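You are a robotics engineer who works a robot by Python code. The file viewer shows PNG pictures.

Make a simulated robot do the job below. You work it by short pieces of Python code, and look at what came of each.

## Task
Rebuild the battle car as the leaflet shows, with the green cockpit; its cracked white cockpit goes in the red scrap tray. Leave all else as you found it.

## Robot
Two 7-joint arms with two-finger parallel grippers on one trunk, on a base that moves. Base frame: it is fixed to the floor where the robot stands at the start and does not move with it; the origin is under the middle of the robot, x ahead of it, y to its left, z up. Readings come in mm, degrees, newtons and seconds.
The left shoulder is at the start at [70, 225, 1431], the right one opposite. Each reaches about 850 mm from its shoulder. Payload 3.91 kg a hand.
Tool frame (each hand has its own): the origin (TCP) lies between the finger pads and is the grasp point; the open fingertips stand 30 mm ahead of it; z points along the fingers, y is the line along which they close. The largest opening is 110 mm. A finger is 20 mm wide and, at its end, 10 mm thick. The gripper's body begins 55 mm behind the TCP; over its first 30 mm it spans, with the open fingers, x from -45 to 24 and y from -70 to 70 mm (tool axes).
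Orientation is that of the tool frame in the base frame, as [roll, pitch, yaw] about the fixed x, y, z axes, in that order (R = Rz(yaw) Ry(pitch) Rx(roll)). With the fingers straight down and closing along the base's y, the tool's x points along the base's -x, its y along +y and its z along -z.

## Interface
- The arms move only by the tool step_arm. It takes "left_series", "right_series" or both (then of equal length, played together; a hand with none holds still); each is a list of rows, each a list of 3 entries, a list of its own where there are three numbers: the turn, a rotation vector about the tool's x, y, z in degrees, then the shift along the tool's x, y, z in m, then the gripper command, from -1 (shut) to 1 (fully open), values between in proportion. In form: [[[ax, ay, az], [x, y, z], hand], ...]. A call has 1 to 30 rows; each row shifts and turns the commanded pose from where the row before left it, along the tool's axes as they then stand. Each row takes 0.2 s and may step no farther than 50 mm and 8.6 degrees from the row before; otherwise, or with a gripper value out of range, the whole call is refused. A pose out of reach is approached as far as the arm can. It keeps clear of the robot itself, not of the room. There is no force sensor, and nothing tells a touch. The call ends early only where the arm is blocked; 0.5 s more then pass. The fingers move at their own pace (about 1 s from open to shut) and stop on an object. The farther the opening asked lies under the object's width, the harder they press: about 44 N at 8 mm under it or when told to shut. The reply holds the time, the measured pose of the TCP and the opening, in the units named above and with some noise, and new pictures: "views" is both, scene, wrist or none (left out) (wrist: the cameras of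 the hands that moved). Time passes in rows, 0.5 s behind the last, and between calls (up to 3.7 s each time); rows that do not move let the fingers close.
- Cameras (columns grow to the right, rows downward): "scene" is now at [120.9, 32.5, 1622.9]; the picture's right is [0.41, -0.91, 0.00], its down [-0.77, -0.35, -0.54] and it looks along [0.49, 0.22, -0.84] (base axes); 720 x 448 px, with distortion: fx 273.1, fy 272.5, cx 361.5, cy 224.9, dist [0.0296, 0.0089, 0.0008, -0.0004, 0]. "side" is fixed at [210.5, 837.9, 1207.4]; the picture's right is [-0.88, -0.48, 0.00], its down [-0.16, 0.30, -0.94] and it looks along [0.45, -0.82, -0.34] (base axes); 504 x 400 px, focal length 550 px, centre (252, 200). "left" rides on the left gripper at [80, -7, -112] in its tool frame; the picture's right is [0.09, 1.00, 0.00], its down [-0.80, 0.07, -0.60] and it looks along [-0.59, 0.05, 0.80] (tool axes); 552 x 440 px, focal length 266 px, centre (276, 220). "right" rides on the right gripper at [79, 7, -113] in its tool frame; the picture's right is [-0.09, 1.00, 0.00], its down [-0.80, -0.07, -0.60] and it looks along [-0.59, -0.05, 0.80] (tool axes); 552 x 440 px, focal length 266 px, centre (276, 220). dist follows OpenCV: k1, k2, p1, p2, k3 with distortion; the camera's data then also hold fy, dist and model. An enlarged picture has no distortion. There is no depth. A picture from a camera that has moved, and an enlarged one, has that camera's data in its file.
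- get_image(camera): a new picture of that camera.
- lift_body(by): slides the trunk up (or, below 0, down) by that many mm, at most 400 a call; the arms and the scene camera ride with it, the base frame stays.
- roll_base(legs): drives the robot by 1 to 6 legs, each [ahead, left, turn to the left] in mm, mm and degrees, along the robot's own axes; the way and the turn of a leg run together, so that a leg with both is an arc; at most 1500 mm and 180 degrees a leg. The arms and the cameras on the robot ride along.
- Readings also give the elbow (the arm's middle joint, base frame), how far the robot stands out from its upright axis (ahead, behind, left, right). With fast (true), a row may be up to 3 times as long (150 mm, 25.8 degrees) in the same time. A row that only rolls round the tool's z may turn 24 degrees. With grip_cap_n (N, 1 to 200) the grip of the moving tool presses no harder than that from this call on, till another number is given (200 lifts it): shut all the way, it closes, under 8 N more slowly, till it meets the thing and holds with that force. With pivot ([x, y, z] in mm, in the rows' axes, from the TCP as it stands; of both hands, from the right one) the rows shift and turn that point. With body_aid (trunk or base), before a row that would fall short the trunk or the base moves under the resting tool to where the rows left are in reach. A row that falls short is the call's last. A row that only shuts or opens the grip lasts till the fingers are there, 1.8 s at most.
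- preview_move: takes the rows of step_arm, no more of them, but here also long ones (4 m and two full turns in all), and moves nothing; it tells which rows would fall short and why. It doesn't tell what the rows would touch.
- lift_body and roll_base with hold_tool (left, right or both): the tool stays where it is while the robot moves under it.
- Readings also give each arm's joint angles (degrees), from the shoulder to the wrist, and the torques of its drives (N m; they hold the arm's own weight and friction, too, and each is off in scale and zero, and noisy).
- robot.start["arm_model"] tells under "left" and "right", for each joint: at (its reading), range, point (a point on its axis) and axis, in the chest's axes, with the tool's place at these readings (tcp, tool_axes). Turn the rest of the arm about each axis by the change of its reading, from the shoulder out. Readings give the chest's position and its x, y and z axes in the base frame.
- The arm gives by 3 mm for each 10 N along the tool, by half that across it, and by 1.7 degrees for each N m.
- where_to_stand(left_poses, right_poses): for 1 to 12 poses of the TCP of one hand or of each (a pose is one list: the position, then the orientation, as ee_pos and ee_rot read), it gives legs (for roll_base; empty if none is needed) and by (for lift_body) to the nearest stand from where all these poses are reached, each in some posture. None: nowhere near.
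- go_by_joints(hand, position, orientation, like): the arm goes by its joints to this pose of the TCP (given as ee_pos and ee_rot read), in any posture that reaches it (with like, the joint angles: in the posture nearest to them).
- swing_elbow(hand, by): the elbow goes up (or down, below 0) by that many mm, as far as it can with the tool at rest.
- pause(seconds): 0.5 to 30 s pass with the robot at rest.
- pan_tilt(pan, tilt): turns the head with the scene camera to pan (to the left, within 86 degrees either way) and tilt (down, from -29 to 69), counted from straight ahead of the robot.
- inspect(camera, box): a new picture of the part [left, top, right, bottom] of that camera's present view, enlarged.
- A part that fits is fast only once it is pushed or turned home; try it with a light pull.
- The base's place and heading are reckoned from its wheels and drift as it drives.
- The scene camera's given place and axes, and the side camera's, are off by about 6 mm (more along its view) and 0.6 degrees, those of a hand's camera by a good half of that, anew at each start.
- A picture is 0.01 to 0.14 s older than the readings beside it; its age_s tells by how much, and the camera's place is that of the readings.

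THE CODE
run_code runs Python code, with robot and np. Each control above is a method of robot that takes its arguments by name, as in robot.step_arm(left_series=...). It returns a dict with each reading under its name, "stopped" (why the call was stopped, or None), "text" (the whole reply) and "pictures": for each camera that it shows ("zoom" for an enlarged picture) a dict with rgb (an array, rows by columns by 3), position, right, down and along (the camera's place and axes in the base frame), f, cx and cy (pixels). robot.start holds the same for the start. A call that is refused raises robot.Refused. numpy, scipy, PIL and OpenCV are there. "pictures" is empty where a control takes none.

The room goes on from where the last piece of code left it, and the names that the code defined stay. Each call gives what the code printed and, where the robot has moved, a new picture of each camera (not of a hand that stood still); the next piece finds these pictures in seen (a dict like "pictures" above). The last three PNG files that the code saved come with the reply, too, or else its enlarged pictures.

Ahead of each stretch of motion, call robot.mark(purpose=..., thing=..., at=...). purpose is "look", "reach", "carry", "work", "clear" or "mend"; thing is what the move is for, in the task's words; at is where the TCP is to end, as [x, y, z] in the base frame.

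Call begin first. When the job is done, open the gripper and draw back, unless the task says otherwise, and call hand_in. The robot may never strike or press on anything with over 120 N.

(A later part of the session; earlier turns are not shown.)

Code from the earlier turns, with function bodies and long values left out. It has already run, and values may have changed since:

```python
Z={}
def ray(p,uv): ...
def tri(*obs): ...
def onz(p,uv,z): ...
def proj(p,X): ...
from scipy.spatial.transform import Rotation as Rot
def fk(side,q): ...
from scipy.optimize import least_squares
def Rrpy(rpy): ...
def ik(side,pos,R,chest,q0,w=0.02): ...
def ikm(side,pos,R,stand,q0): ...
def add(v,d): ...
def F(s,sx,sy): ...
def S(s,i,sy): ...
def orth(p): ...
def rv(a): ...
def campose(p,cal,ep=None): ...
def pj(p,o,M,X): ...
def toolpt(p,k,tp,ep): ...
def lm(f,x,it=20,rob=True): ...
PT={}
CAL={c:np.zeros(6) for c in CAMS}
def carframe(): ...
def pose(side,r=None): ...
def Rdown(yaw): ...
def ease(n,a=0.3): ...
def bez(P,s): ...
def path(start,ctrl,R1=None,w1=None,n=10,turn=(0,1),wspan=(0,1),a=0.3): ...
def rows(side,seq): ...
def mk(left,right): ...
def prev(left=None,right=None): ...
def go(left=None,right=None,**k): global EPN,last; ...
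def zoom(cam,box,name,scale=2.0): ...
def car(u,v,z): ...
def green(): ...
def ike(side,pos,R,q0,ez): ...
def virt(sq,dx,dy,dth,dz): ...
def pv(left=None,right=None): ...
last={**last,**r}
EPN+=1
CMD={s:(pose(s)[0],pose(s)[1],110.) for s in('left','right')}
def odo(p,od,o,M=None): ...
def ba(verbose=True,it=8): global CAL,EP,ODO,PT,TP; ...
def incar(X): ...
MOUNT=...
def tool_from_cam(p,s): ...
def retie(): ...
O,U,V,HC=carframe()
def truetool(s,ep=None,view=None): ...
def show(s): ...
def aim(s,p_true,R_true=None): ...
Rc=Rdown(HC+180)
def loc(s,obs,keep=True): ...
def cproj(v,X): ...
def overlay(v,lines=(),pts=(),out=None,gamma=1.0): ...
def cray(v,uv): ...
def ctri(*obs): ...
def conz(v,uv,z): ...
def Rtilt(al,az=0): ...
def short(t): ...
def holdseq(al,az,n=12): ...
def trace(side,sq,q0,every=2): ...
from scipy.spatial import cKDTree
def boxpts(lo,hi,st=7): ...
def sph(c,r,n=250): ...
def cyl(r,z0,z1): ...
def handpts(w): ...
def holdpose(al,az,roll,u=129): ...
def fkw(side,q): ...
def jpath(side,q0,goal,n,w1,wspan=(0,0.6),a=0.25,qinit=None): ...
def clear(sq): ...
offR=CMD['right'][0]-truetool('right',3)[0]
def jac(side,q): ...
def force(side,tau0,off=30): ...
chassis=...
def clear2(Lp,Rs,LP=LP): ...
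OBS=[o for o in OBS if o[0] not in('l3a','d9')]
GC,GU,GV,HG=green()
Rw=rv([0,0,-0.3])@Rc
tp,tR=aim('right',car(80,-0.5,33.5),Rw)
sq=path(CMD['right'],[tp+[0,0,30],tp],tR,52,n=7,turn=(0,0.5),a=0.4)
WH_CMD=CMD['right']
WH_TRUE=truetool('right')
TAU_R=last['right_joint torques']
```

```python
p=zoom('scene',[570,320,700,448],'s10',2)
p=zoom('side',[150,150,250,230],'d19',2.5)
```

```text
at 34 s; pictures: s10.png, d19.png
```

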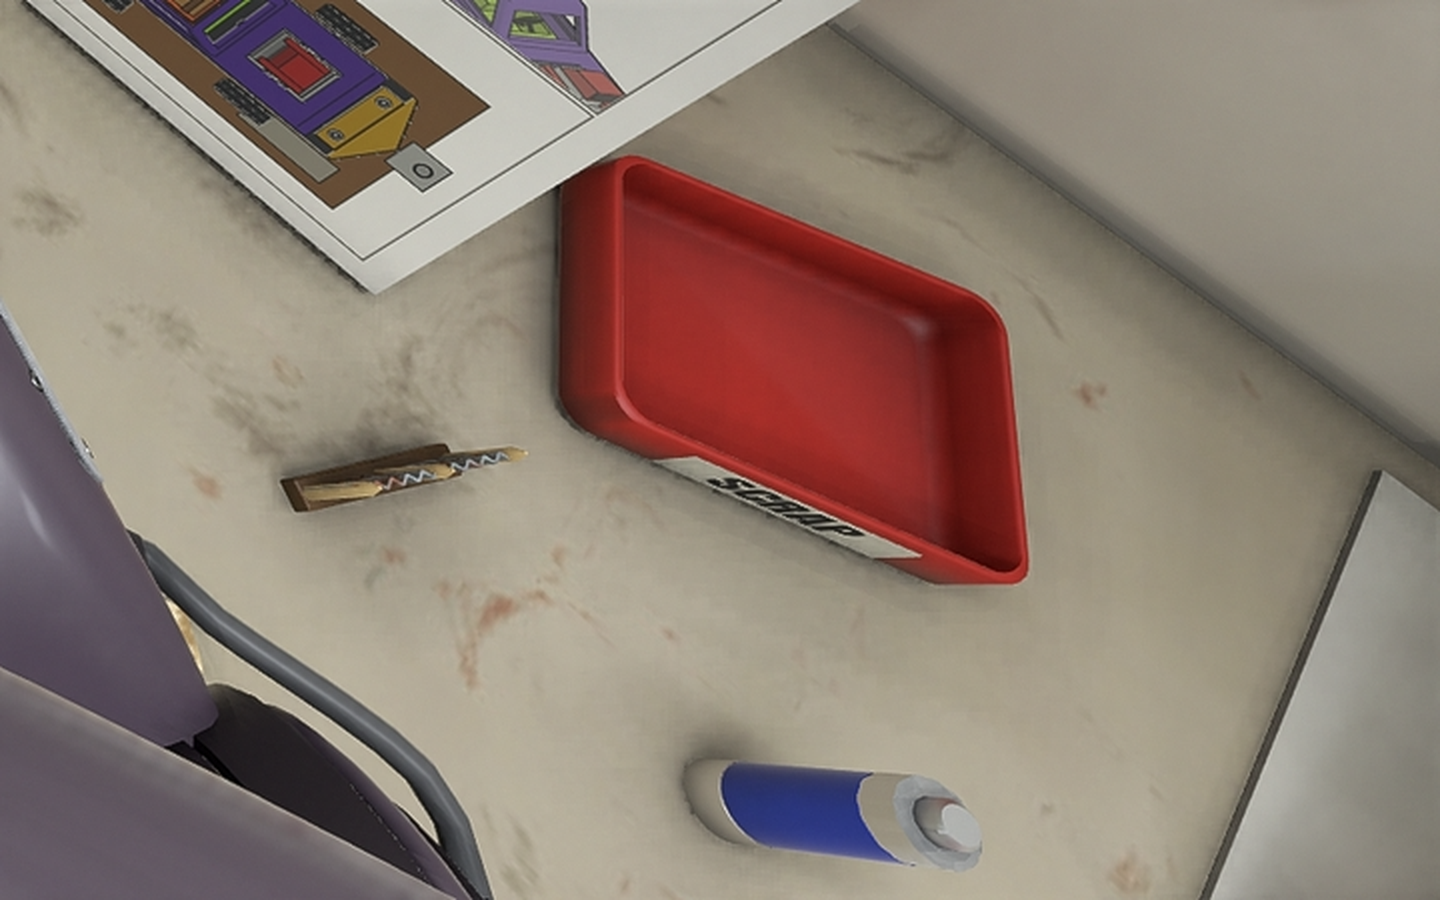

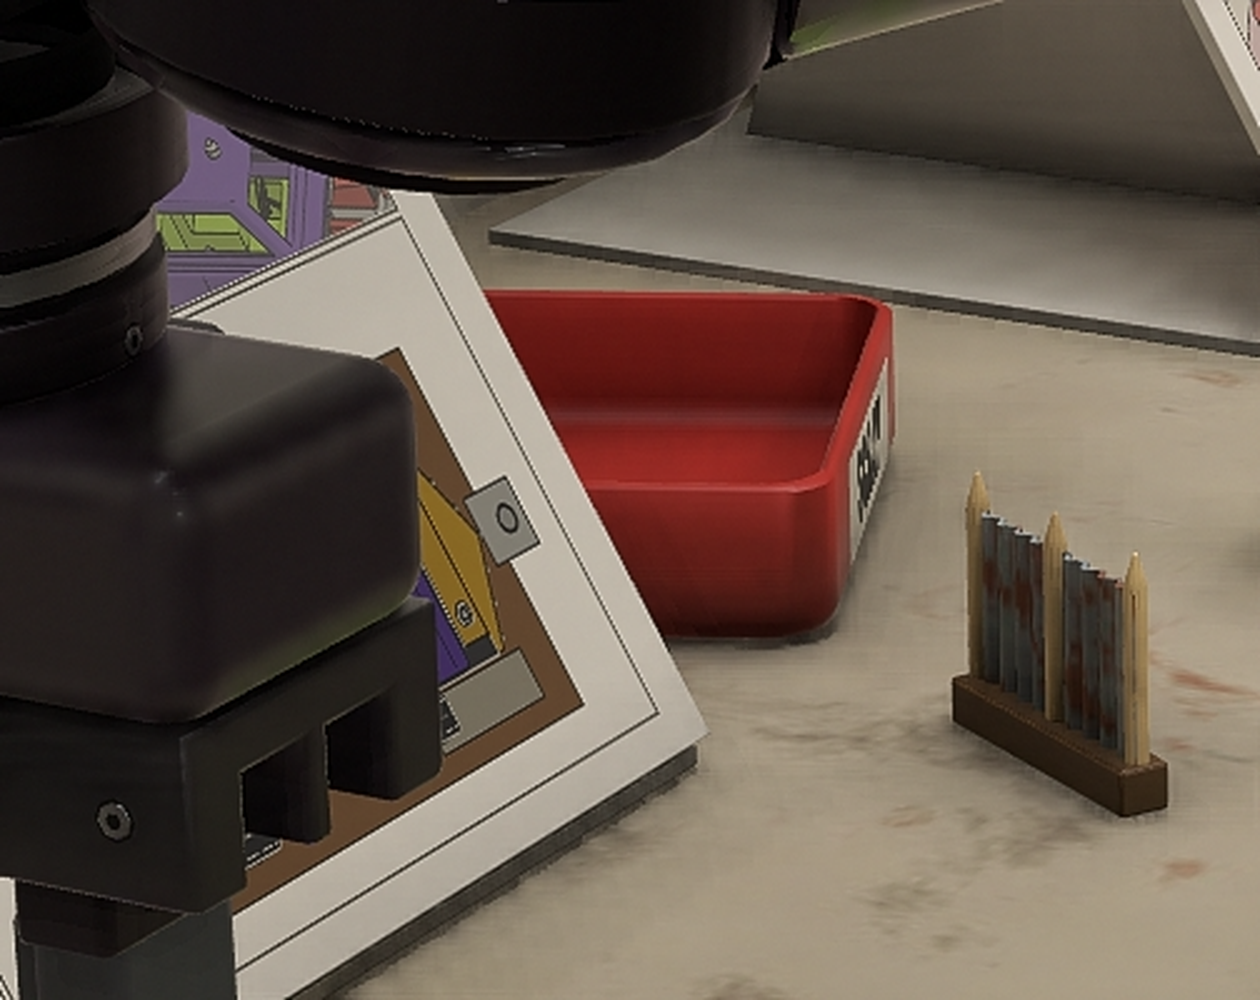

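```python
x1,e=ctri(('s10',(613,408)),('s3',(556,520)),('d19',(836,494)));print('rim near-left',x1,e)
x2,e=ctri(('s10',(1031,592)),('s3',(1012,505)),('d19',(896,297)));print('rim near-right',x2,e)
zr=(x1[2]+x2[2])/2
rim=np.array([(conz('s10',a,zr)+conz('s3',b,zr))/2 for a,b in(((613,408),(556,520)),((1031,592),(1012,505)),((1002,306),(912,230)),((612,146),(470,243)))]);print(rim)
TC_=rim.mean(0);d=rim[1]-rim[0]+rim[2]-rim[3];HT=np.degrees(np.arctan2(d[1],d[0]));print('tray centre',TC_,HT,np.linalg.norm(rim[1]-rim[0]),np.linalg.norm(rim[3]-rim[0]))
lb,e=ctri(('s10',(376,294)),('s3',(279,537)),('d19',(708,733)));lt,e2=ctri(('s4',(1052,191)),('d4',(463,69)));ll,e3=ctri(('s1',(339,77)),('d4',(148,888)));print('leaflet',lb,e,lt,e2,ll,e3)
bt,e=ctri(('s10',(958,826)),('s3',(935,692)),('d8',(811,446)));ft,e2=ctri(('s10',(527,454)),('s3',(457,584)),('d19',(978,471)));print('bottle',bt,e,'fence',ft,e2)
print('tray floor edge',ctri(('s10',(915,325)),('s3',(858,305))))
obst=[np.array([lb+(lt-lb)*a+(ll-lb)*b for a in np.linspace(0,1,60) for b in np.linspace(0,1,90)]),np.array([bt-[0,0,z]+10*np.array([np.cos(a),np.sin(a),0]) for z in range(0,76,5) for a in np.linspace(0,6.3,8)]),
 np.array([ft+(np.array([718,-33,ft[2]])-ft)*s-[0,0,z] for s in np.linspace(0,1,10) for z in range(0,36,6)])]
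rimp=np.array([rim[i]+(rim[(i+1)%4]-rim[i])*s for i in range(4) for s in np.linspace(0,1,40)])
TO=[cKDTree(o) for o in obst]+[cKDTree(rimp),chassis]
cock=boxpts([-14,-21,17],[40,21,33],5)
def clear3(sq,held=True,step=1):
    for i,(p,R,w) in list(enumerate(sq))[::step]:
        W=np.vstack([handpts(max(w,41.6))]+([cock] if held else []))@R.T+p-offR
        print(i+1,(p-offR).round(0),dict(zip(('leaflet','bottle','fence','rim','car'),[round(t.query(W)[0].min()) for t in TO])))
offR=WH_CMD[0]-WH_TRUE[0];print(offR)
TU=np.array([np.cos(np.radians(HT)),np.sin(np.radians(HT)),0])
drop=TC_+TU*18;drop[2]=820.5+3+33.3+12
Rt=Rdown(HT+180)
c0=CMD['right'];up=[(WH_CMD[0]+[0,0,z],c0[1],0) for z in(8,16,28,42)]
arc=path(up[-1],[WH_CMD[0]+[0,0,85],car(200,0,105)+offR,np.array([740,-60,950.]),drop+offR+[-25,-10,85],drop+offR+[0,0,62]],Rt,n=17,a=0.18,turn=(0.2,0.9))
dn=path(arc[-1],[drop+offR],n=5,a=0.4)
sq=up+arc+dn;clear3(sq);prev(None,sq)
```

```text
rim near-left [794.2 -71.  847.7] [1.82, 1.18, 1.29]
rim near-right [ 841.2 -167.8  848.5] [0.57, 0.49, 0.3]
[[ 794.6  -70.6  848.1]
 [ 841.7 -167.9  848.1]
 [ 916.4 -131.9  848.1]
 [ 869.   -34.1  848.1]]
tray centre [ 855.4 -101.1  848.1] -64.14337394285225 108.129387802906 82.83928199774365
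leaflet [782.2 -15.7 826.1] [0.19, 0.17, 0.11] [ 930.    -7.5 1086.1] [1.22, 1.22] [763.3 403.1 825.8] [0.84, 0.84]
bottle [ 737.4 -147.6  898.3] [0.52, 0.42, 0.15] fence [754.4 -53.1 862.7] [0.5, 0.38, 0.19]
tray floor edge (array([ 907.4, -128.4,  827. ]), [1.67, 1.67])
[ 0.6  1.9 -1.3]
1 [682. 290. 891.] {'leaflet': 65, 'bottle': 388, 'fence': 293, 'rim': 338, 'car': 0}
2 [682. 290. 899.] {'leaflet': 69, 'bottle': 389, 'fence': 295, 'rim': 340, 'car': 0}
3 [682. 290. 911.] {'leaflet': 75, 'bottle': 391, 'fence': 299, 'rim': 344, 'car': 3}
4 [682. 290. 925.] {'leaflet': 82, 'bottle': 394, 'fence': 305, 'rim': 350, 'car': 13}
5 [682. 289. 930.] {'leaflet': 85, 'bottle': 395, 'fence': 306, 'rim': 351, 'car': 14}
6 [683. 277. 942.] {'leaflet': 90, 'bottle': 386, 'fence': 300, 'rim': 345, 'car': 24}
7 [686. 250. 949.] {'leaflet': 92, 'bottle': 362, 'fence': 276, 'rim': 322, 'car': 31}
8 [692. 217. 953.] {'leaflet': 90, 'bottle': 331, 'fence': 243, 'rim': 291, 'car': 34}
9 [699. 183. 954.] {'leaflet': 86, 'bottle': 301, 'fence': 211, 'rim': 259, 'car': 36}
10 [706. 149. 955.] {'leaflet': 81, 'bottle': 270, 'fence': 179, 'rim': 228, 'car': 52}
11 [715. 116. 955.] {'leaflet': 74, 'bottle': 239, 'fence': 146, 'rim': 197, 'car': 62}
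12 [726.  83. 954.] {'leaflet': 66, 'bottle': 206, 'fence': 115, 'rim': 166, 'car': 85}
13 [737.  51. 954.] {'leaflet': 57, 'bottle': 172, 'fence': 87, 'rim': 137, 'car': 114}
14 [750.  19. 953.] {'leaflet': 47, 'bottle': 139, 'fence': 67, 'rim': 109, 'car': 144}
15 [764. -12. 952.] {'leaflet': 35, 'bottle': 108, 'fence': 58, 'rim': 86, 'car': 176}
16 [781. -43. 950.] {'leaflet': 28, 'bottle': 81, 'fence': 55, 'rim': 71, 'car': 208}
17 [800. -71. 948.] {'leaflet': 29, 'bottle': 60, 'fence': 54, 'rim': 67, 'car': 239}
18 [822. -97. 945.] {'leaflet': 39, 'bottle': 61, 'fence': 61, 'rim': 64, 'car': 269}
19 [ 844. -114.  940.] {'leaflet': 55, 'bottle': 72, 'fence': 77, 'rim': 59, 'car': 284}
20 [ 859. -118.  934.] {'leaflet': 59, 'bottle': 82, 'fence': 87, 'rim': 55, 'car': 288}
21 [ 863. -117.  931.] {'leaflet': 53, 'bottle': 85, 'fence': 89, 'rim': 54, 'car': 287}
22 [ 863. -117.  926.] {'leaflet': 51, 'bottle': 84, 'fence': 87, 'rim': 49, 'car': 284}
23 [ 863. -117.  910.] {'leaflet': 44, 'bottle': 81, 'fence': 83, 'rim': 34, 'car': 275}
24 [ 863. -117.  889.] {'leaflet': 36, 'bottle': 72, 'fence': 82, 'rim': 16, 'car': 264}
25 [ 863. -117.  874.] {'leaflet': 28, 'bottle': 63, 'fence': 82, 'rim': 11, 'car': 258}
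26 [ 863. -117.  869.] {'leaflet': 25, 'bottle': 61, 'fence': 82, 'rim': 11, 'car': 255}
right_series 26 max step 34.414751123059474 2.4198915148119995
every row is in reach
at 34 s; pictures: scene, side
```

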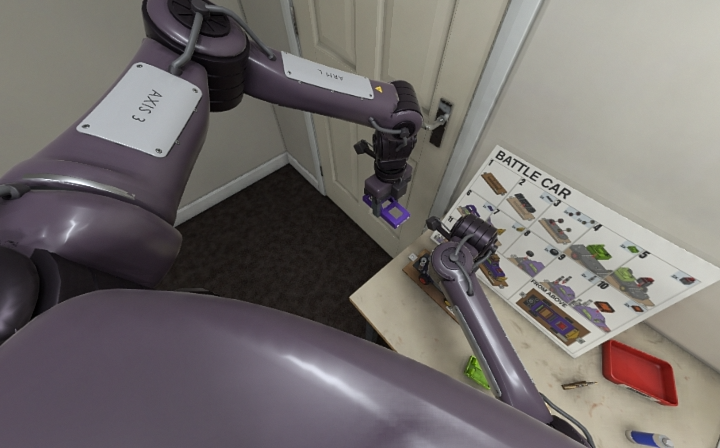

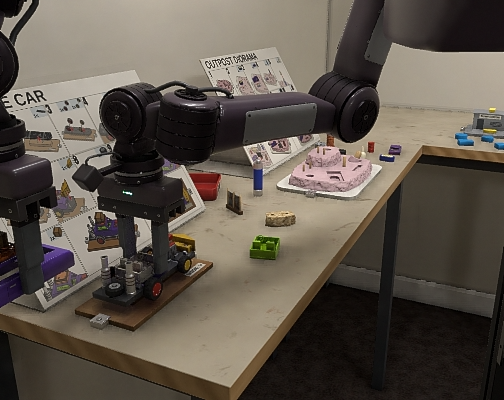

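```python
def flow(start,segs,R1=None,w1=None,vmax=36,acc=7,v0=3,v1=2,turn=(0.2,0.85),wspan=(0,1),alat=12):
    p0,R0,w0=start;R1=R0 if R1 is None else R1;w1=w0 if w1 is None else w1
    P=[np.array(p0,float)]
    for c in segs:
        s0=P[-1];P+=[bez([s0]+list(c),s) for s in np.linspace(0,1,150)[1:]]
    P=np.array(P);L=np.r_[0,np.cumsum(np.linalg.norm(np.diff(P,axis=0),axis=1))]
    s=np.linspace(0,L[-1],400);Q=np.c_[[np.interp(s,L,P[:,i]) for i in range(3)]].T;ds=s[1]
    k=np.linalg.norm(np.gradient(np.gradient(Q,ds,axis=0),ds,axis=0),axis=1);k=np.convolve(k,np.ones(15)/15,'same')
    v=np.minimum(vmax,np.sqrt(alat/(k+1e-6)));v[0]=v0;v[-1]=v1
    for i in range(1,400):v[i]=min(v[i],np.sqrt(v[i-1]**2+2*acc*ds))
    for i in range(398,-1,-1):v[i]=min(v[i],np.sqrt(v[i+1]**2+2*acc*0.7*ds))
    t=np.r_[0,np.cumsum(2*ds/(v[1:]+v[:-1]))];n=int(np.ceil(t[-1]));dr=Rot.from_matrix(R0.T@R1).as_rotvec();out=[]
    sm=lambda x:(lambda y:y*y*(3-2*y))(np.clip(x,0,1))
    for j in range(1,n+1):
        sj=np.interp(j/n*t[-1],t,s);e=j/n
        out.append((np.array([np.interp(sj,s,Q[:,i]) for i in range(3)]),R0@Rot.from_rotvec(dr*sm((e-turn[0])/(turn[1]-turn[0]))).as_matrix(),w0+(w1-w0)*np.clip((e-wspan[0])/(wspan[1]-wspan[0]),0,1)))
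    return out
drop[2]=820.5+3+33.3+1
sq=flow(CMD['right'],[[WH_CMD[0]+[0,0,38]],[WH_CMD[0]+[0,0,88],car(200,0,105)+offR,np.array([735,-70,955.]),drop+offR+[0,0,100],drop+offR+[0,0,45]],[drop+offR]],Rt,turn=(0.3,0.75))
print(len(sq));clear3(sq,step=1)
t=pv(None,sq);print(t)
if 'every row' in t and len(sq)<=30:
    robot.mark(purpose='carry',thing='cracked white cockpit to the red scrap tray',at=drop.round().tolist())
    r=go(None,sq)
    p=zoom('right',[130,20,430,260],'r13a',2)
    p=zoom('side',[150,130,250,230],'d20',2.5)
```

```text
23
1 [682. 290. 893.] {'leaflet': 67, 'bottle': 389, 'fence': 293, 'rim': 339, 'car': 0}
2 [682. 290. 906.] {'leaflet': 73, 'bottle': 391, 'fence': 298, 'rim': 343, 'car': 1}
3 [682. 289. 925.] {'leaflet': 82, 'bottle': 394, 'fence': 304, 'rim': 349, 'car': 13}
4 [683. 280. 939.] {'leaflet': 89, 'bottle': 388, 'fence': 302, 'rim': 347, 'car': 22}
5 [685. 259. 947.] {'leaflet': 92, 'bottle': 370, 'fence': 284, 'rim': 330, 'car': 29}
6 [689. 231. 952.] {'leaflet': 92, 'bottle': 345, 'fence': 257, 'rim': 304, 'car': 33}
7 [696. 197. 955.] {'leaflet': 89, 'bottle': 313, 'fence': 224, 'rim': 273, 'car': 36}
8 [703. 162. 956.] {'leaflet': 84, 'bottle': 282, 'fence': 191, 'rim': 240, 'car': 47}
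9 [713. 128. 956.] {'leaflet': 77, 'bottle': 251, 'fence': 159, 'rim': 208, 'car': 58}
10 [723.  94. 956.] {'leaflet': 69, 'bottle': 219, 'fence': 127, 'rim': 176, 'car': 79}
11 [735.  61. 955.] {'leaflet': 59, 'bottle': 183, 'fence': 97, 'rim': 145, 'car': 106}
12 [749.  28. 954.] {'leaflet': 48, 'bottle': 149, 'fence': 74, 'rim': 116, 'car': 137}
13 [765.  -4. 953.] {'leaflet': 34, 'bottle': 117, 'fence': 61, 'rim': 91, 'car': 169}
14 [782. -35. 950.] {'leaflet': 23, 'bottle': 89, 'fence': 56, 'rim': 72, 'car': 201}
15 [803. -63. 946.] {'leaflet': 23, 'bottle': 68, 'fence': 54, 'rim': 65, 'car': 233}
16 [823. -87. 941.] {'leaflet': 29, 'bottle': 65, 'fence': 56, 'rim': 60, 'car': 259}
17 [ 842. -104.  933.] {'leaflet': 44, 'bottle': 72, 'fence': 67, 'rim': 52, 'car': 271}
18 [ 857. -114.  921.] {'leaflet': 53, 'bottle': 77, 'fence': 78, 'rim': 43, 'car': 276}
19 [ 863. -117.  904.] {'leaflet': 41, 'bottle': 81, 'fence': 82, 'rim': 28, 'car': 272}
20 [ 863. -117.  885.] {'leaflet': 32, 'bottle': 69, 'fence': 82, 'rim': 13, 'car': 263}
21 [ 863. -117.  871.] {'leaflet': 26, 'bottle': 62, 'fence': 82, 'rim': 11, 'car': 256}
22 [ 863. -117.  862.] {'leaflet': 22, 'bottle': 59, 'fence': 82, 'rim': 10, 'car': 252}
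23 [ 863. -117.  858.] {'leaflet': 20, 'bottle': 57, 'fence': 82, 'rim': 6, 'car': 250}
every row is in reach
right pos [ 861.1 -117.1  856.9] err [-2.8 -1.7  0.4] rot [179.7, -0.3, 115.7] roterr [0.4, -0.14, -0.16] w 41.7 
  q [12.2, 8.3, 30.7, 77.1, 41.0, -91.9, 18.9] 
  tau [9.52, 6.2, -0.09, 7.49, 0.04, -0.1, 0.1]
t 39.7 stopped None chest [266.2, 136.7, 1342.3]
[]
at 40 s; pictures: scene, right, side, r13a.png, d20.png
```

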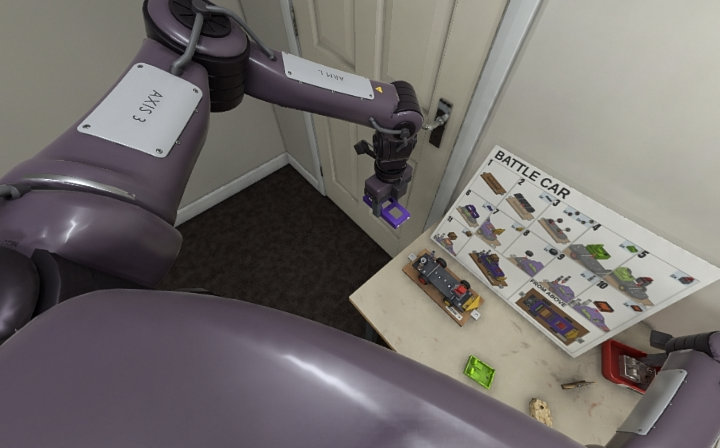

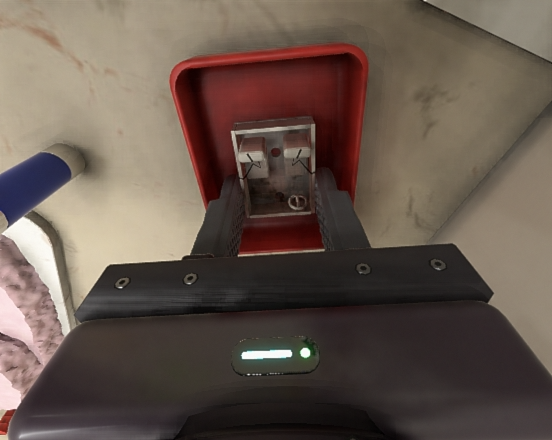

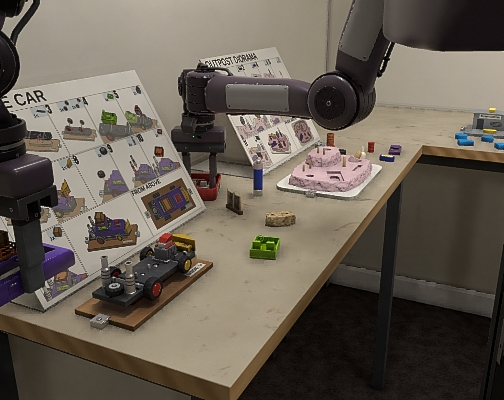

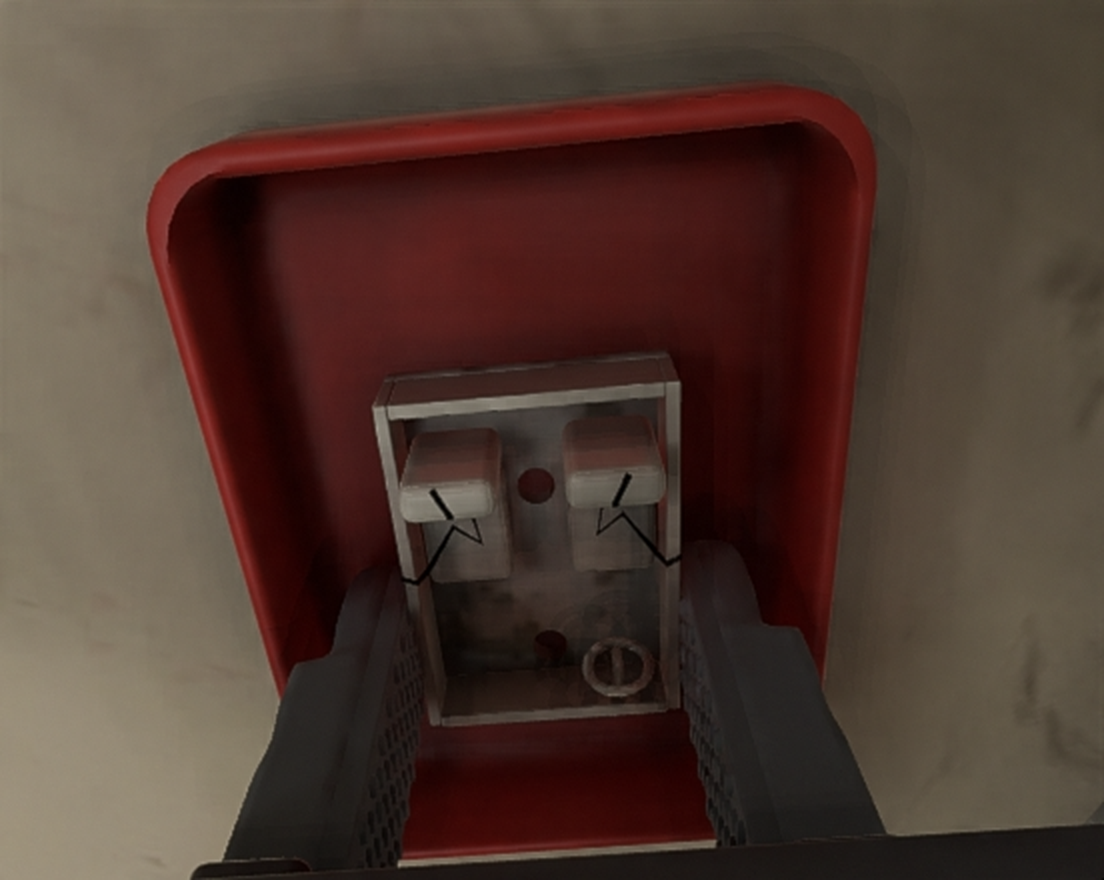

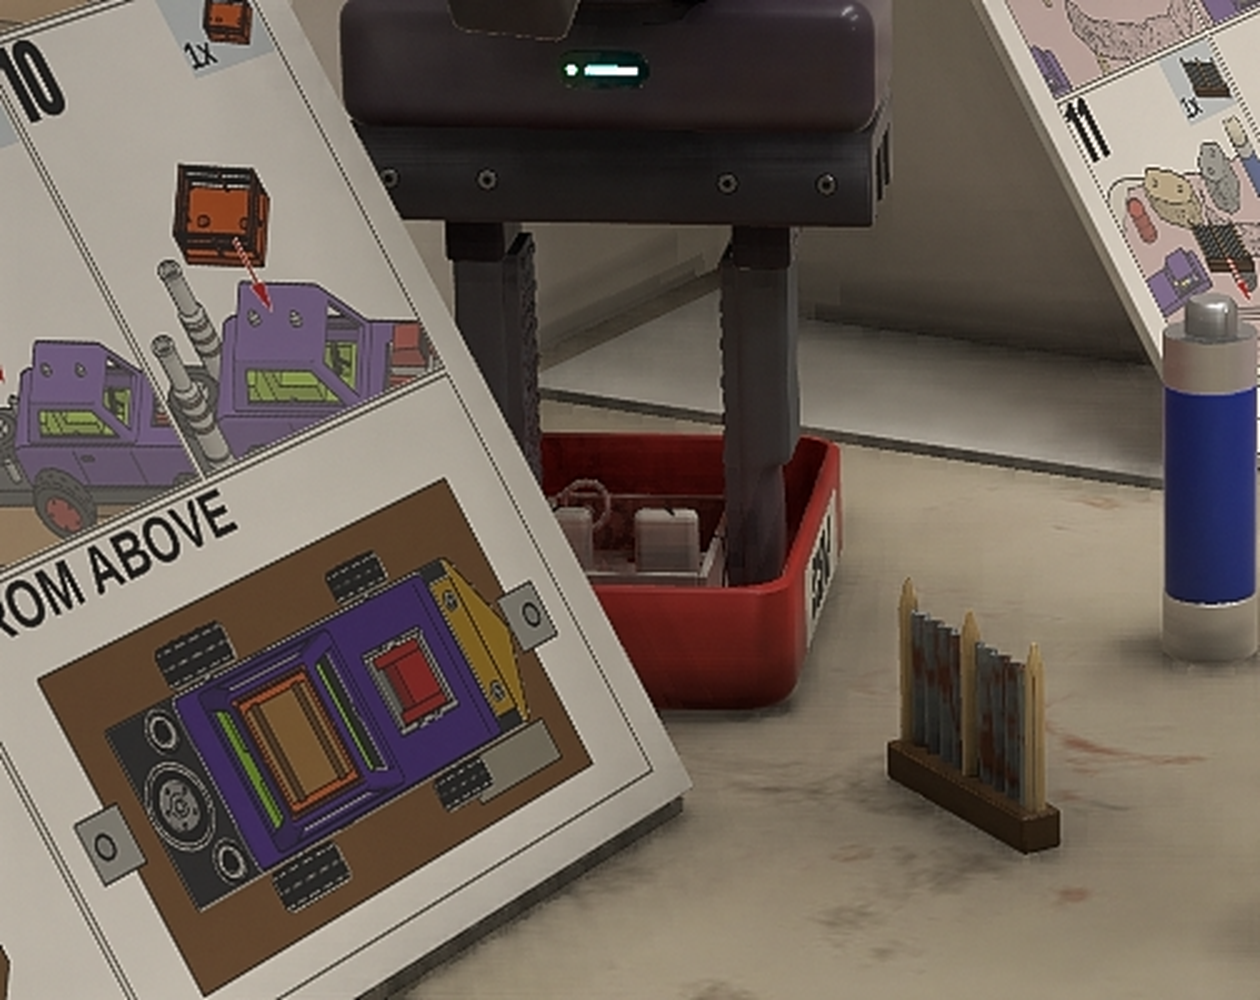

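```python
p=zoom('scene',[400,245,490,330],'s11',2)
c0=CMD['right'];TV=np.array([-TU[1],TU[0],0])
robot.mark(purpose='clear',thing='cracked white cockpit',at=(drop+[0,0,0]).round().tolist())
r=go(None,[(c0[0]-[0,0,0.7],c0[1],47.5)]+[(c0[0]-[0,0,0.7],c0[1],47.5)]*2)
p=zoom('right',[130,20,430,260],'r14a',2)
```

```text
right pos [ 863.6 -117.6  854.3] err [-0.3 -2.2 -1.5] rot [179.8, -0.3, 115.7] roterr [0.36, -0.05, -0.16] w 47.5 
  q [12.3, 8.3, 30.7, 76.8, 41.0, -91.8, 18.9] 
  tau [9.56, 6.36, -0.18, 7.55, -0.05, -0.02, 0.03]
t 40.8 stopped None chest [266.3, 136.8, 1342.3]
[]
at 41 s; pictures: scene, right, side, s11.png, r14a.png
```

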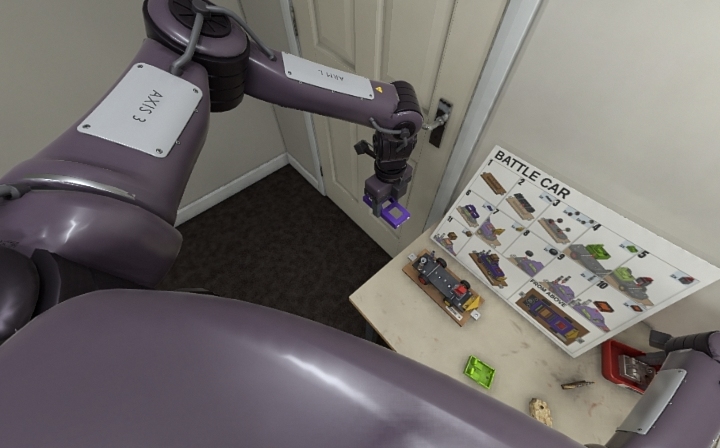

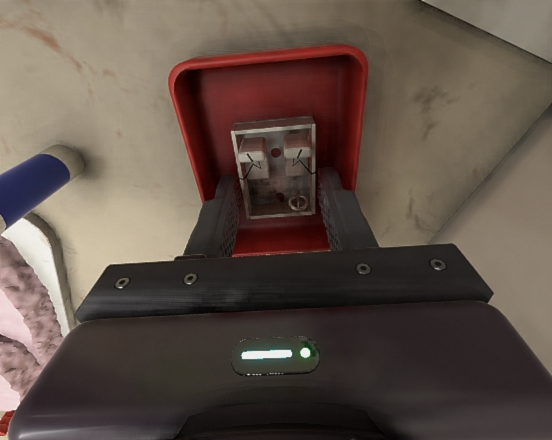

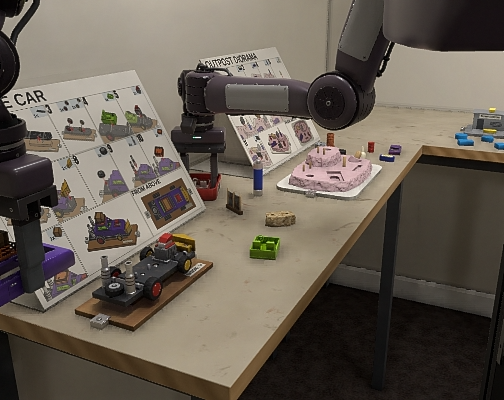

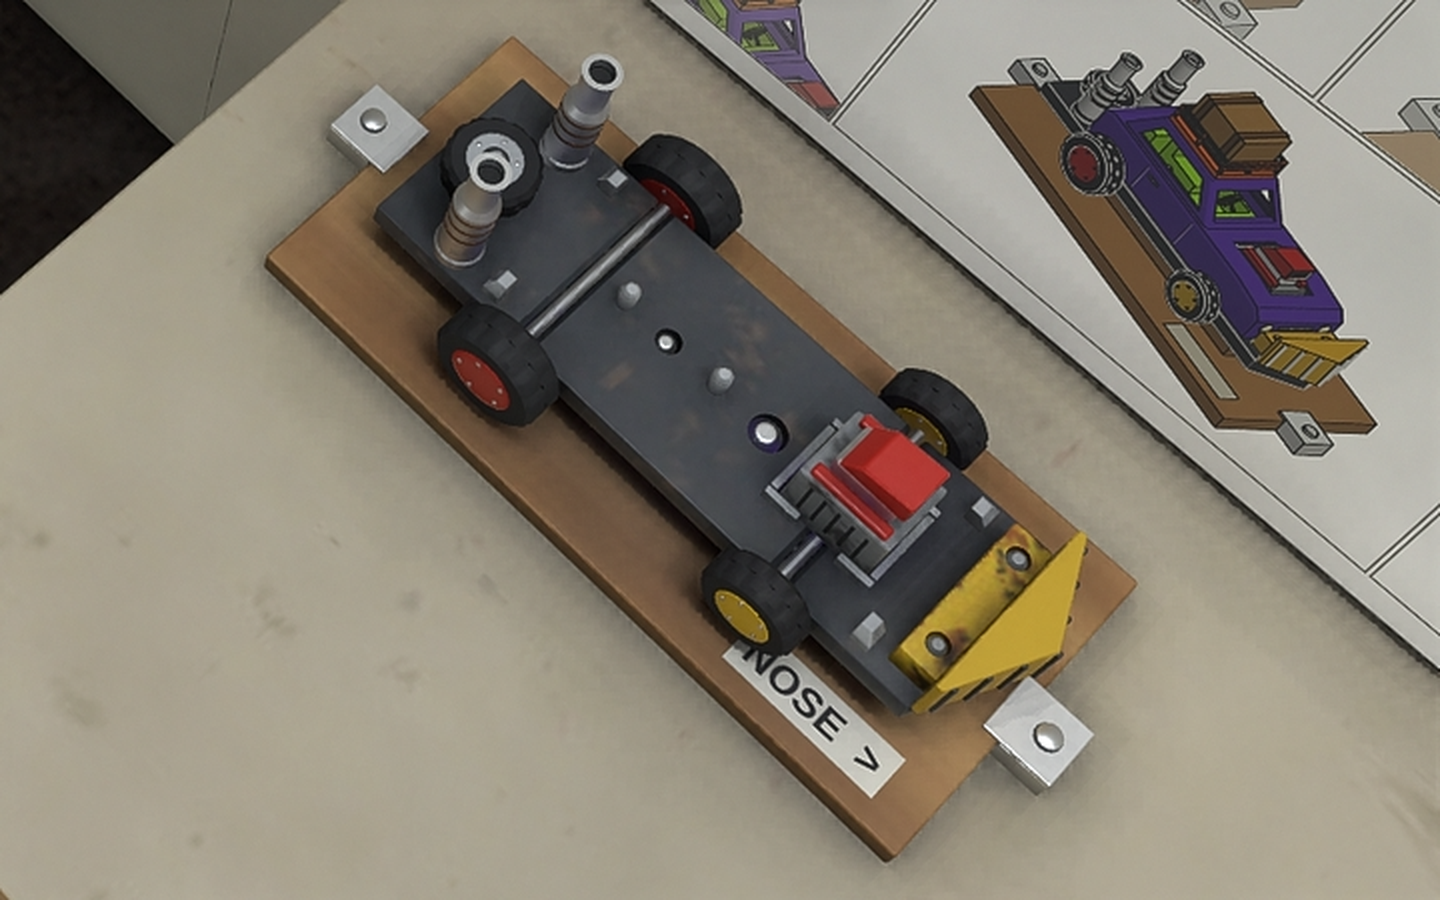

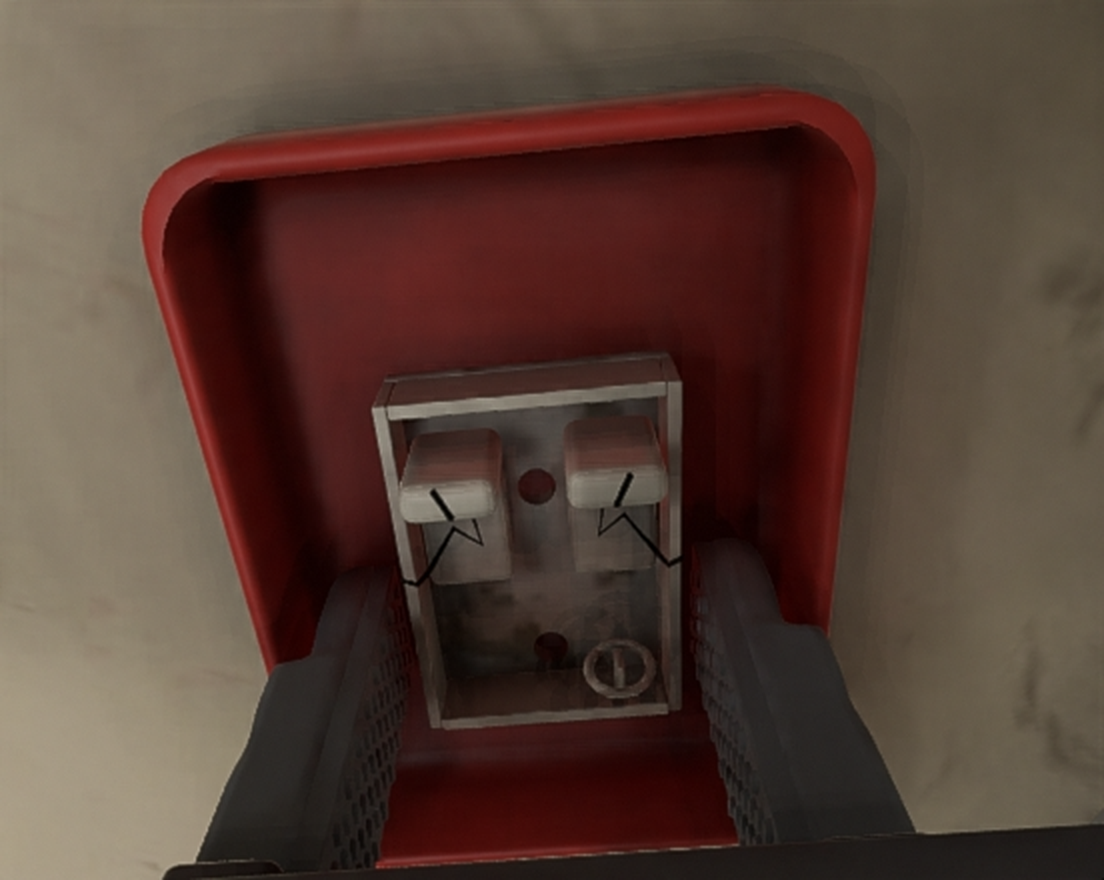

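```python
Rg=rv([0,0,0.0])@Rdown(HG+180)
gg=GC+GU*13.0;gg[2]=GC[2]-15.6+33.3;print('green grasp',gg)
offG=np.array([0.8,2.2,-0.7])
c0=CMD['right'];hov=gg+offG+[0,0,14]
sq=flow(c0,[[c0[0]+[0,0,32]],[c0[0]+[0,0,90],np.array([790,-85,945.]),np.array([680,20,935.]),hov+[0,0,75],hov+[0,0,22]],[hov]],Rg,56,turn=(0.25,0.75),wspan=(0.25,0.7))
print(len(sq));clear3(sq,held=False)
t=pv(None,sq+[(gg+offG-[0,0,3],Rg,56)]);print(t)
if 'every row' in t and len(sq)<=30:
    robot.mark(purpose='reach',thing='green cockpit',at=(gg+[0,0,14]).round().tolist())
    r=go(None,sq)
    p=zoom('right',[200,90,360,218],'r15b',2.5)
    p=zoom('side',[205,120,335,275],'d21',3)
```

```text
green grasp [597.4  85.4 853.8]
19
1 [ 863. -117.  863.] {'leaflet': 23, 'bottle': 59, 'fence': 99, 'rim': 8, 'car': 253}
2 [ 863. -117.  876.] {'leaflet': 28, 'bottle': 64, 'fence': 100, 'rim': 8, 'car': 258}
3 [ 863. -117.  894.] {'leaflet': 37, 'bottle': 75, 'fence': 102, 'rim': 18, 'car': 267}
4 [ 857. -114.  912.] {'leaflet': 49, 'bottle': 73, 'fence': 97, 'rim': 34, 'car': 272}
5 [ 841. -105.  925.] {'leaflet': 46, 'bottle': 66, 'fence': 84, 'rim': 47, 'car': 268}
6 [818. -91. 933.] {'leaflet': 33, 'bottle': 54, 'fence': 66, 'rim': 57, 'car': 256}
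7 [791. -71. 938.] {'leaflet': 36, 'bottle': 50, 'fence': 50, 'rim': 60, 'car': 240}
8 [763. -51. 939.] {'leaflet': 36, 'bottle': 65, 'fence': 47, 'rim': 64, 'car': 225}
9 [736. -30. 939.] {'leaflet': 51, 'bottle': 90, 'fence': 47, 'rim': 79, 'car': 208}
10 [709.  -8. 938.] {'leaflet': 71, 'bottle': 121, 'fence': 55, 'rim': 101, 'car': 183}
11 [683.  14. 936.] {'leaflet': 92, 'bottle': 151, 'fence': 64, 'rim': 128, 'car': 160}
12 [657.  35. 933.] {'leaflet': 111, 'bottle': 172, 'fence': 84, 'rim': 156, 'car': 137}
13 [635.  54. 928.] {'leaflet': 127, 'bottle': 191, 'fence': 106, 'rim': 182, 'car': 117}
14 [617.  70. 920.] {'leaflet': 138, 'bottle': 207, 'fence': 125, 'rim': 203, 'car': 100}
15 [603.  81. 909.] {'leaflet': 145, 'bottle': 218, 'fence': 139, 'rim': 218, 'car': 90}
16 [598.  86. 894.] {'leaflet': 145, 'bottle': 220, 'fence': 145, 'rim': 224, 'car': 85}
17 [598.  86. 881.] {'leaflet': 143, 'bottle': 217, 'fence': 141, 'rim': 219, 'car': 83}
18 [598.  86. 873.] {'leaflet': 140, 'bottle': 216, 'fence': 137, 'rim': 216, 'car': 83}
19 [598.  86. 868.] {'leaflet': 139, 'bottle': 215, 'fence': 135, 'rim': 214, 'car': 82}
every row is in reach
right pos [597.8  87.2 866.9] err [-0.4 -0.4 -0.2] rot [-179.9, -0.2, 107.8] roterr [0.16, 0.16, 0.09] w 55.7 
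  q [-27.2, 13.4, -22.5, 120.9, 55.1, -91.2, 70.3] 
  tau [1.22, 0.49, 0.29, 7.55, -0.03, -0.05, 0.08]
t 45.1 stopped None chest [265.7, 137.6, 1341.6]
[]
at 45 s; pictures: scene, right, side, r15b.png, d21.png
```

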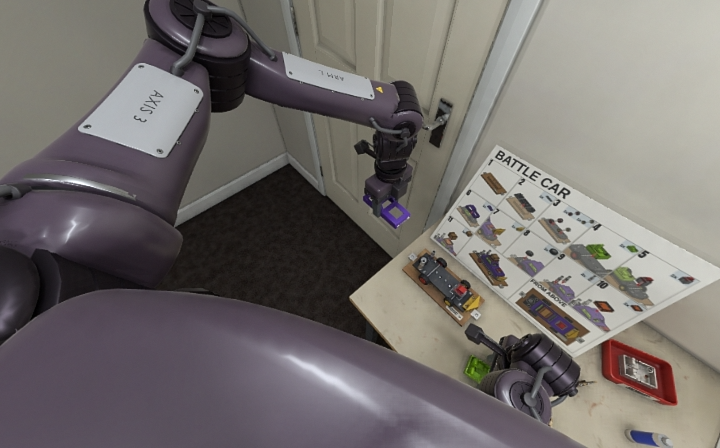

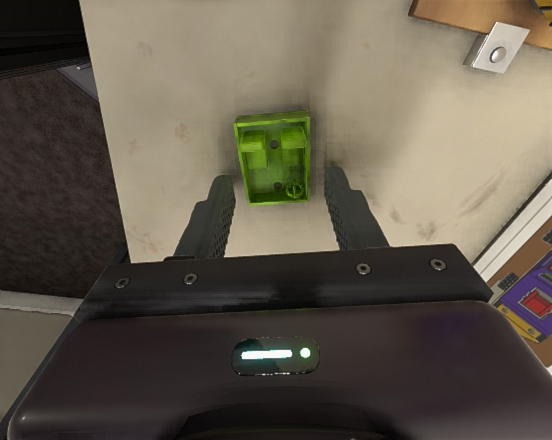

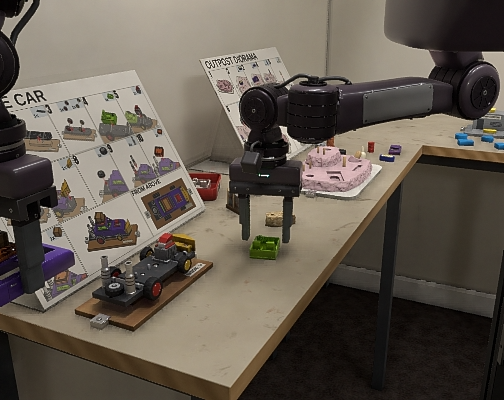

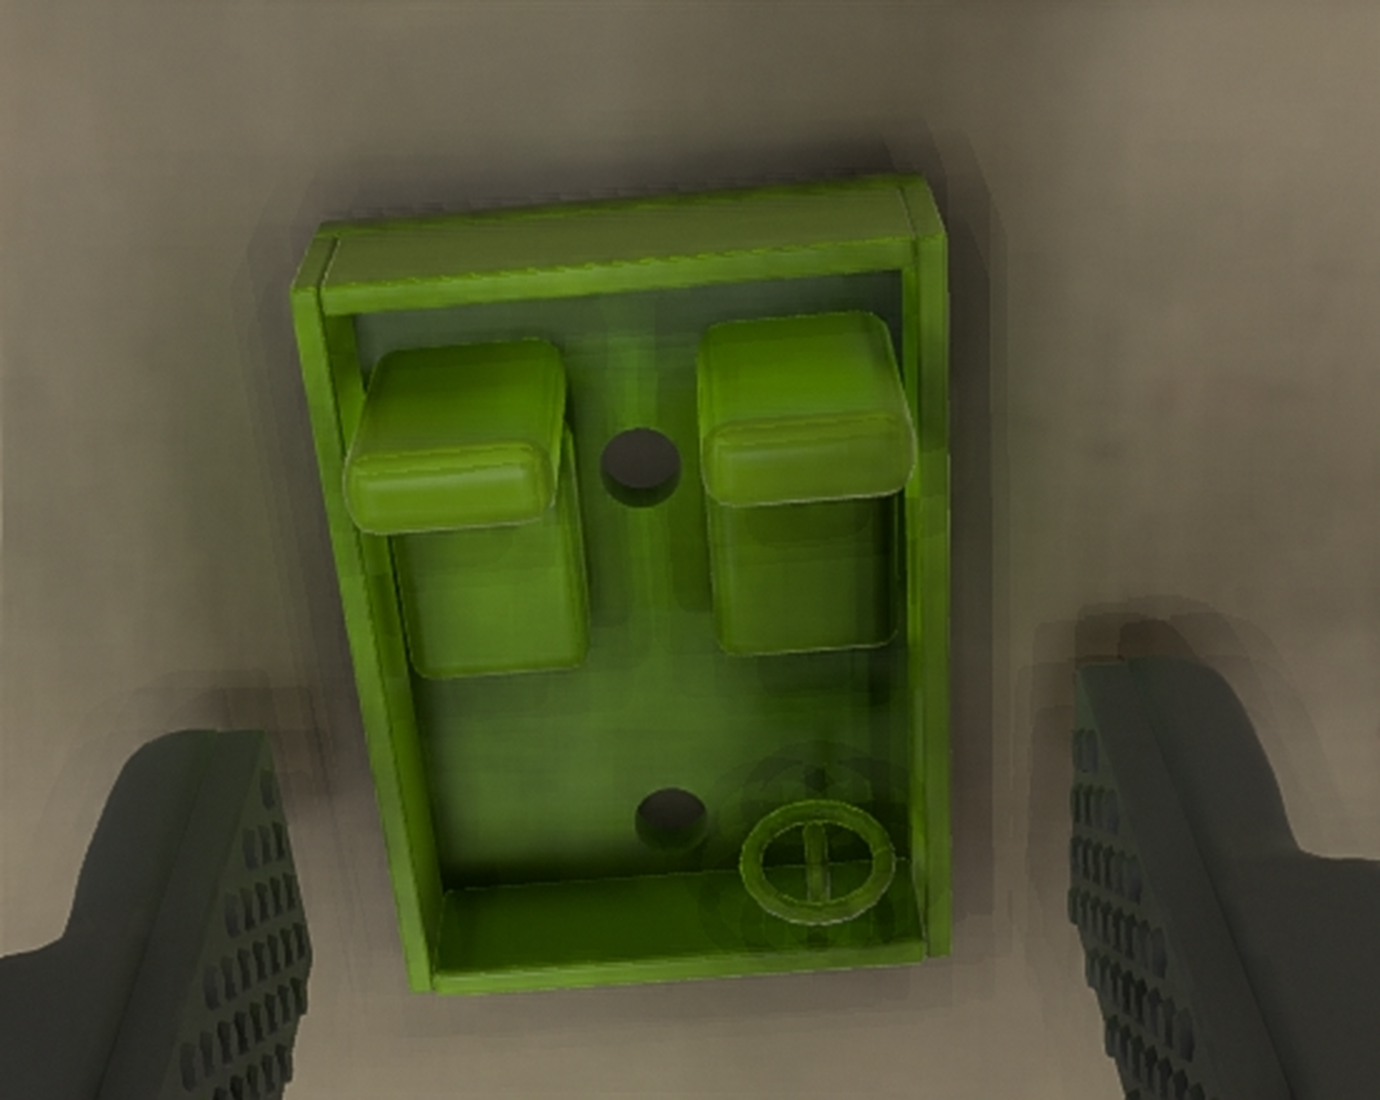

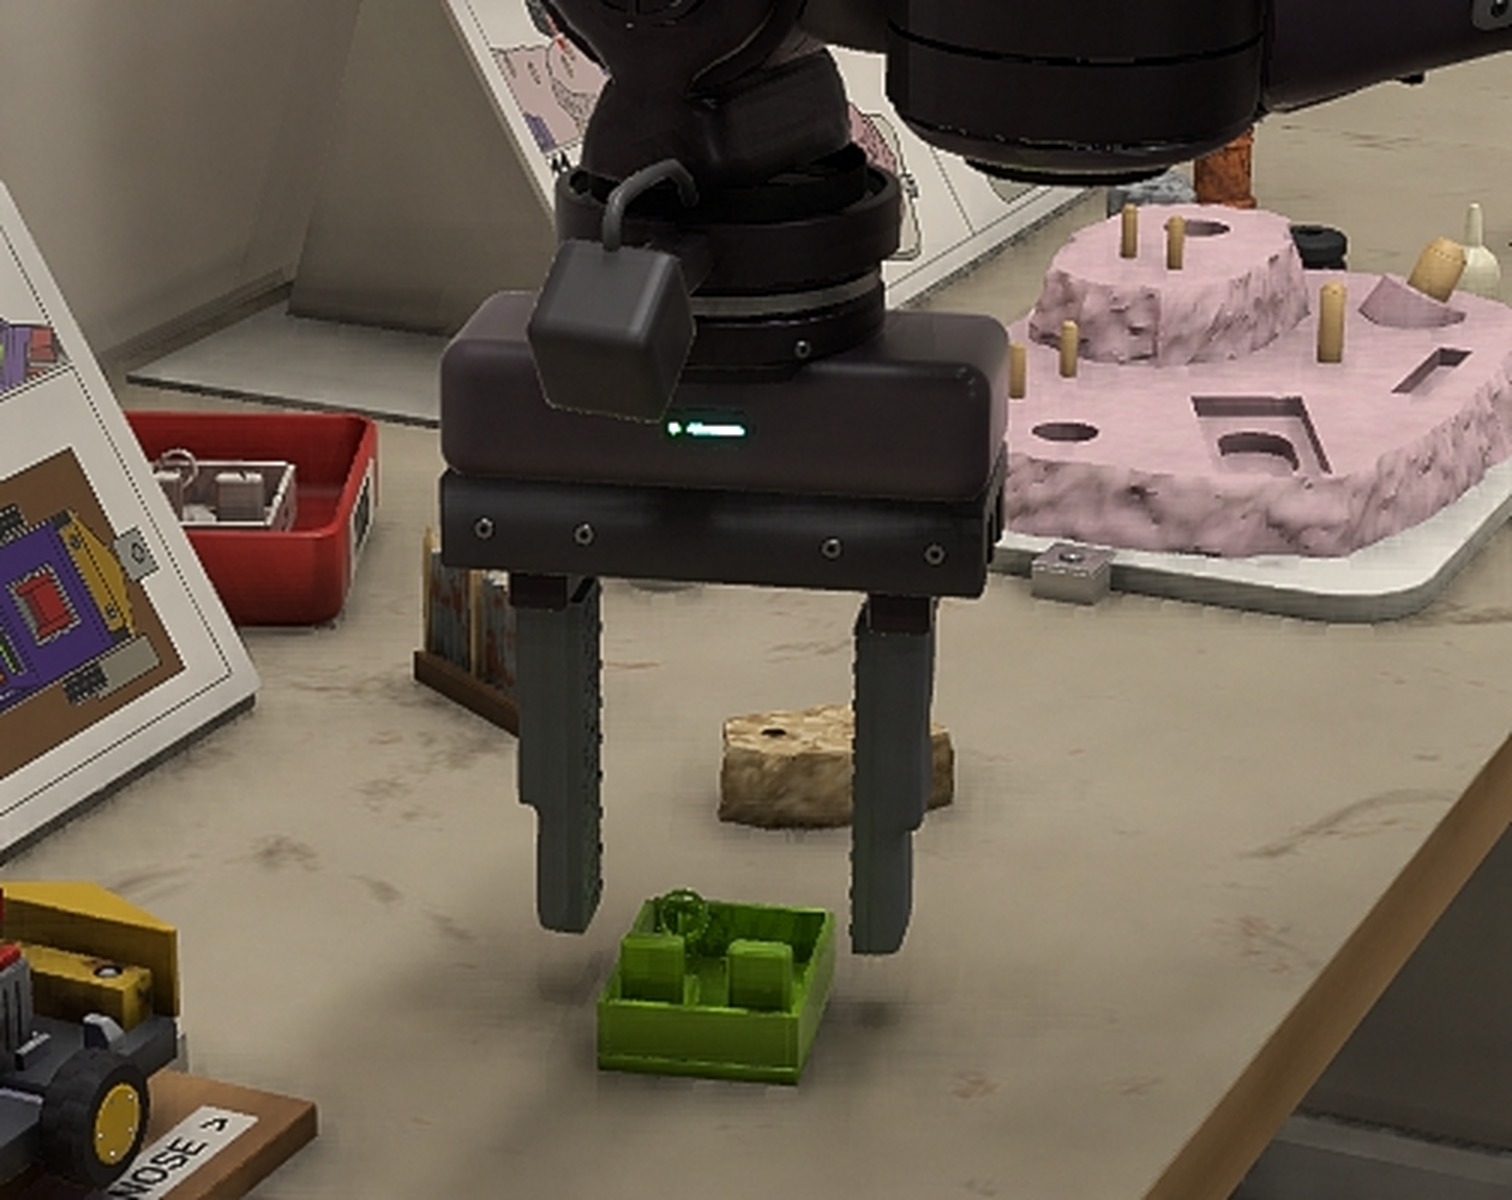

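```python
CK={'rn':(-26.8,-20.8,15.6),'rf':(-26.8,20.8,15.6),'fn':(26.8,-20.8,15.6),'ff':(26.8,20.8,15.6),'rn_b':(-26.8,-20.8,0),'rf_b':(-26.8,20.8,0),'hr':(-9.0,0,4),'hf':(19.9,0,4)}
def cam_in_tool(s):
    M=MOUNT[s][1];return MOUNT[s][0]+M@CAL[s][:3],M@rv(CAL[s][3:])
RCK=np.array([[-1,0,0],[0,1,0],[0,0,-1.]])   # cockpit axes in the tool when gripped square
def inhand(v,obs,model=CK,s='right',x0=(13,0,33,0,0,0),tp=0.4):
    o,M=cam_in_tool(s)
    def f(x):
        R=rv(x[3:])@RCK
        return np.r_[np.concatenate([(pj(Z[v],o,M,x[:3]+R@np.array(model[k]))-uv)/2 for k,uv in obs.items()]),x[3:5]/tp]
    so=least_squares(f,np.array(x0,float),loss='soft_l1');print(v,'origin in tool',so.x[:3].round(2).tolist(),'rot',so.x[3:].round(2).tolist(),'res',np.abs(so.fun[:-2]*2).round(0).tolist());return so.x
xw=inhand('r11b',dict(rn=(270,187),rf=(991,120),fn=(406,925),ff=(986,886),rn_b=(303,103),rf_b=(960,46),hf=(686,742)))
xg=inhand('r15b',dict(rn=(291,290),rf=(946,234),fn=(411,992),ff=(950,954),rn_b=(320,226),rf_b=(923,173),hr=(641,467),hf=(671,820)))
loc('right',{'r15b':dict(g_rn=(291,290),g_rf=(946,234),g_fn=(411,992),g_ff=(950,954),g_hr=(641,467),g_hf=(671,820)),'d21':{S('right',1,1):(484,527),S('right',0,1):(584,534),S('right',0,-1):(831,548),S('right',1,-1):(935,554)}},keep=False)
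p,R=truetool('right');print('to grasp (tool axes)',R.T@(gg-p),'by in-hand',(xg-xw).round(2))
```

```text
r11b origin in tool [13.12, -0.03, 32.06] rot [0.09, 0.03, -0.0] res [0.0, 3.0, 1.0, 3.0, 1.0, 2.0, 1.0, 1.0, 0.0, 0.0, 0.0, 0.0, 0.0, 3.0]
r15b origin in tool [12.12, -1.0, 47.59] rot [0.05, -0.19, 0.15] res [1.0, 0.0, 0.0, 1.0, 1.0, 0.0, 0.0, 0.0, 0.0, 4.0, 1.0, 2.0, 0.0, 1.0, 0.0, 1.0]
offset [1.15, 0.67, -0.43, 0.05, -0.05, 0.02] res [('g_rn', [-1.0, -1.0]), ('g_rf', [-0.0, 1.0]), ('g_fn', [1.0, -1.0]), ('g_ff', [1.0, -0.0]), ('g_hr', [-0.0, 1.0]), ('g_hf', [0.0, -0.0]), (('S', 1, 1), [0.0, 1.0]), (('S', 0, 1), [0.0, -0.0]), (('S', 0, -1), [0.0, -0.0]), (('S', 1, -1), [-0.0, -0.0])]
right TCP in car frame [279.02, -93.93, 18.15] tilt (about u, v, z) [-0.1, 0.09, 14.96] world [598.2  86.3 867.8]
to grasp (tool axes) [-0.6 -1.  14. ] by in-hand [-1.  -1.  15.5 -0.  -0.2  0.1]
at 45 s; pictures: none, as the robot has not moved
```

```python
c0=CMD['right'];tp=c0[0]+c0[1]@np.array([-0.8,-1.0,14.4])
robot.mark(purpose='reach',thing='green cockpit',at=gg.round().tolist())
sq=path(c0,[tp+[0,0,6],tp],None,50,n=4,a=0.4)
r=go(None,sq+[(tp,c0[1],0)],grip_cap_n=20)
p=zoom('right',[200,110,360,238],'r16b',2.5)
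```

```text
right pos [597.1  85.6 852.8] err [-0.4 -0.9  0.1] rot [179.8, 0.1, 107.9] roterr [-0.03, -0.22, 0.19] w 41.7 
  q [-28.3, 9.3, -20.1, 118.6, 54.3, -87.8, 67.1] 
  tau [0.95, -0.09, 0.66, 5.79, -0.07, -0.05, -0.03]
t 47.7 stopped None chest [264.4, 139.2, 1341.5]
[]
at 48 s; pictures: scene, right, side, r16b.png
```

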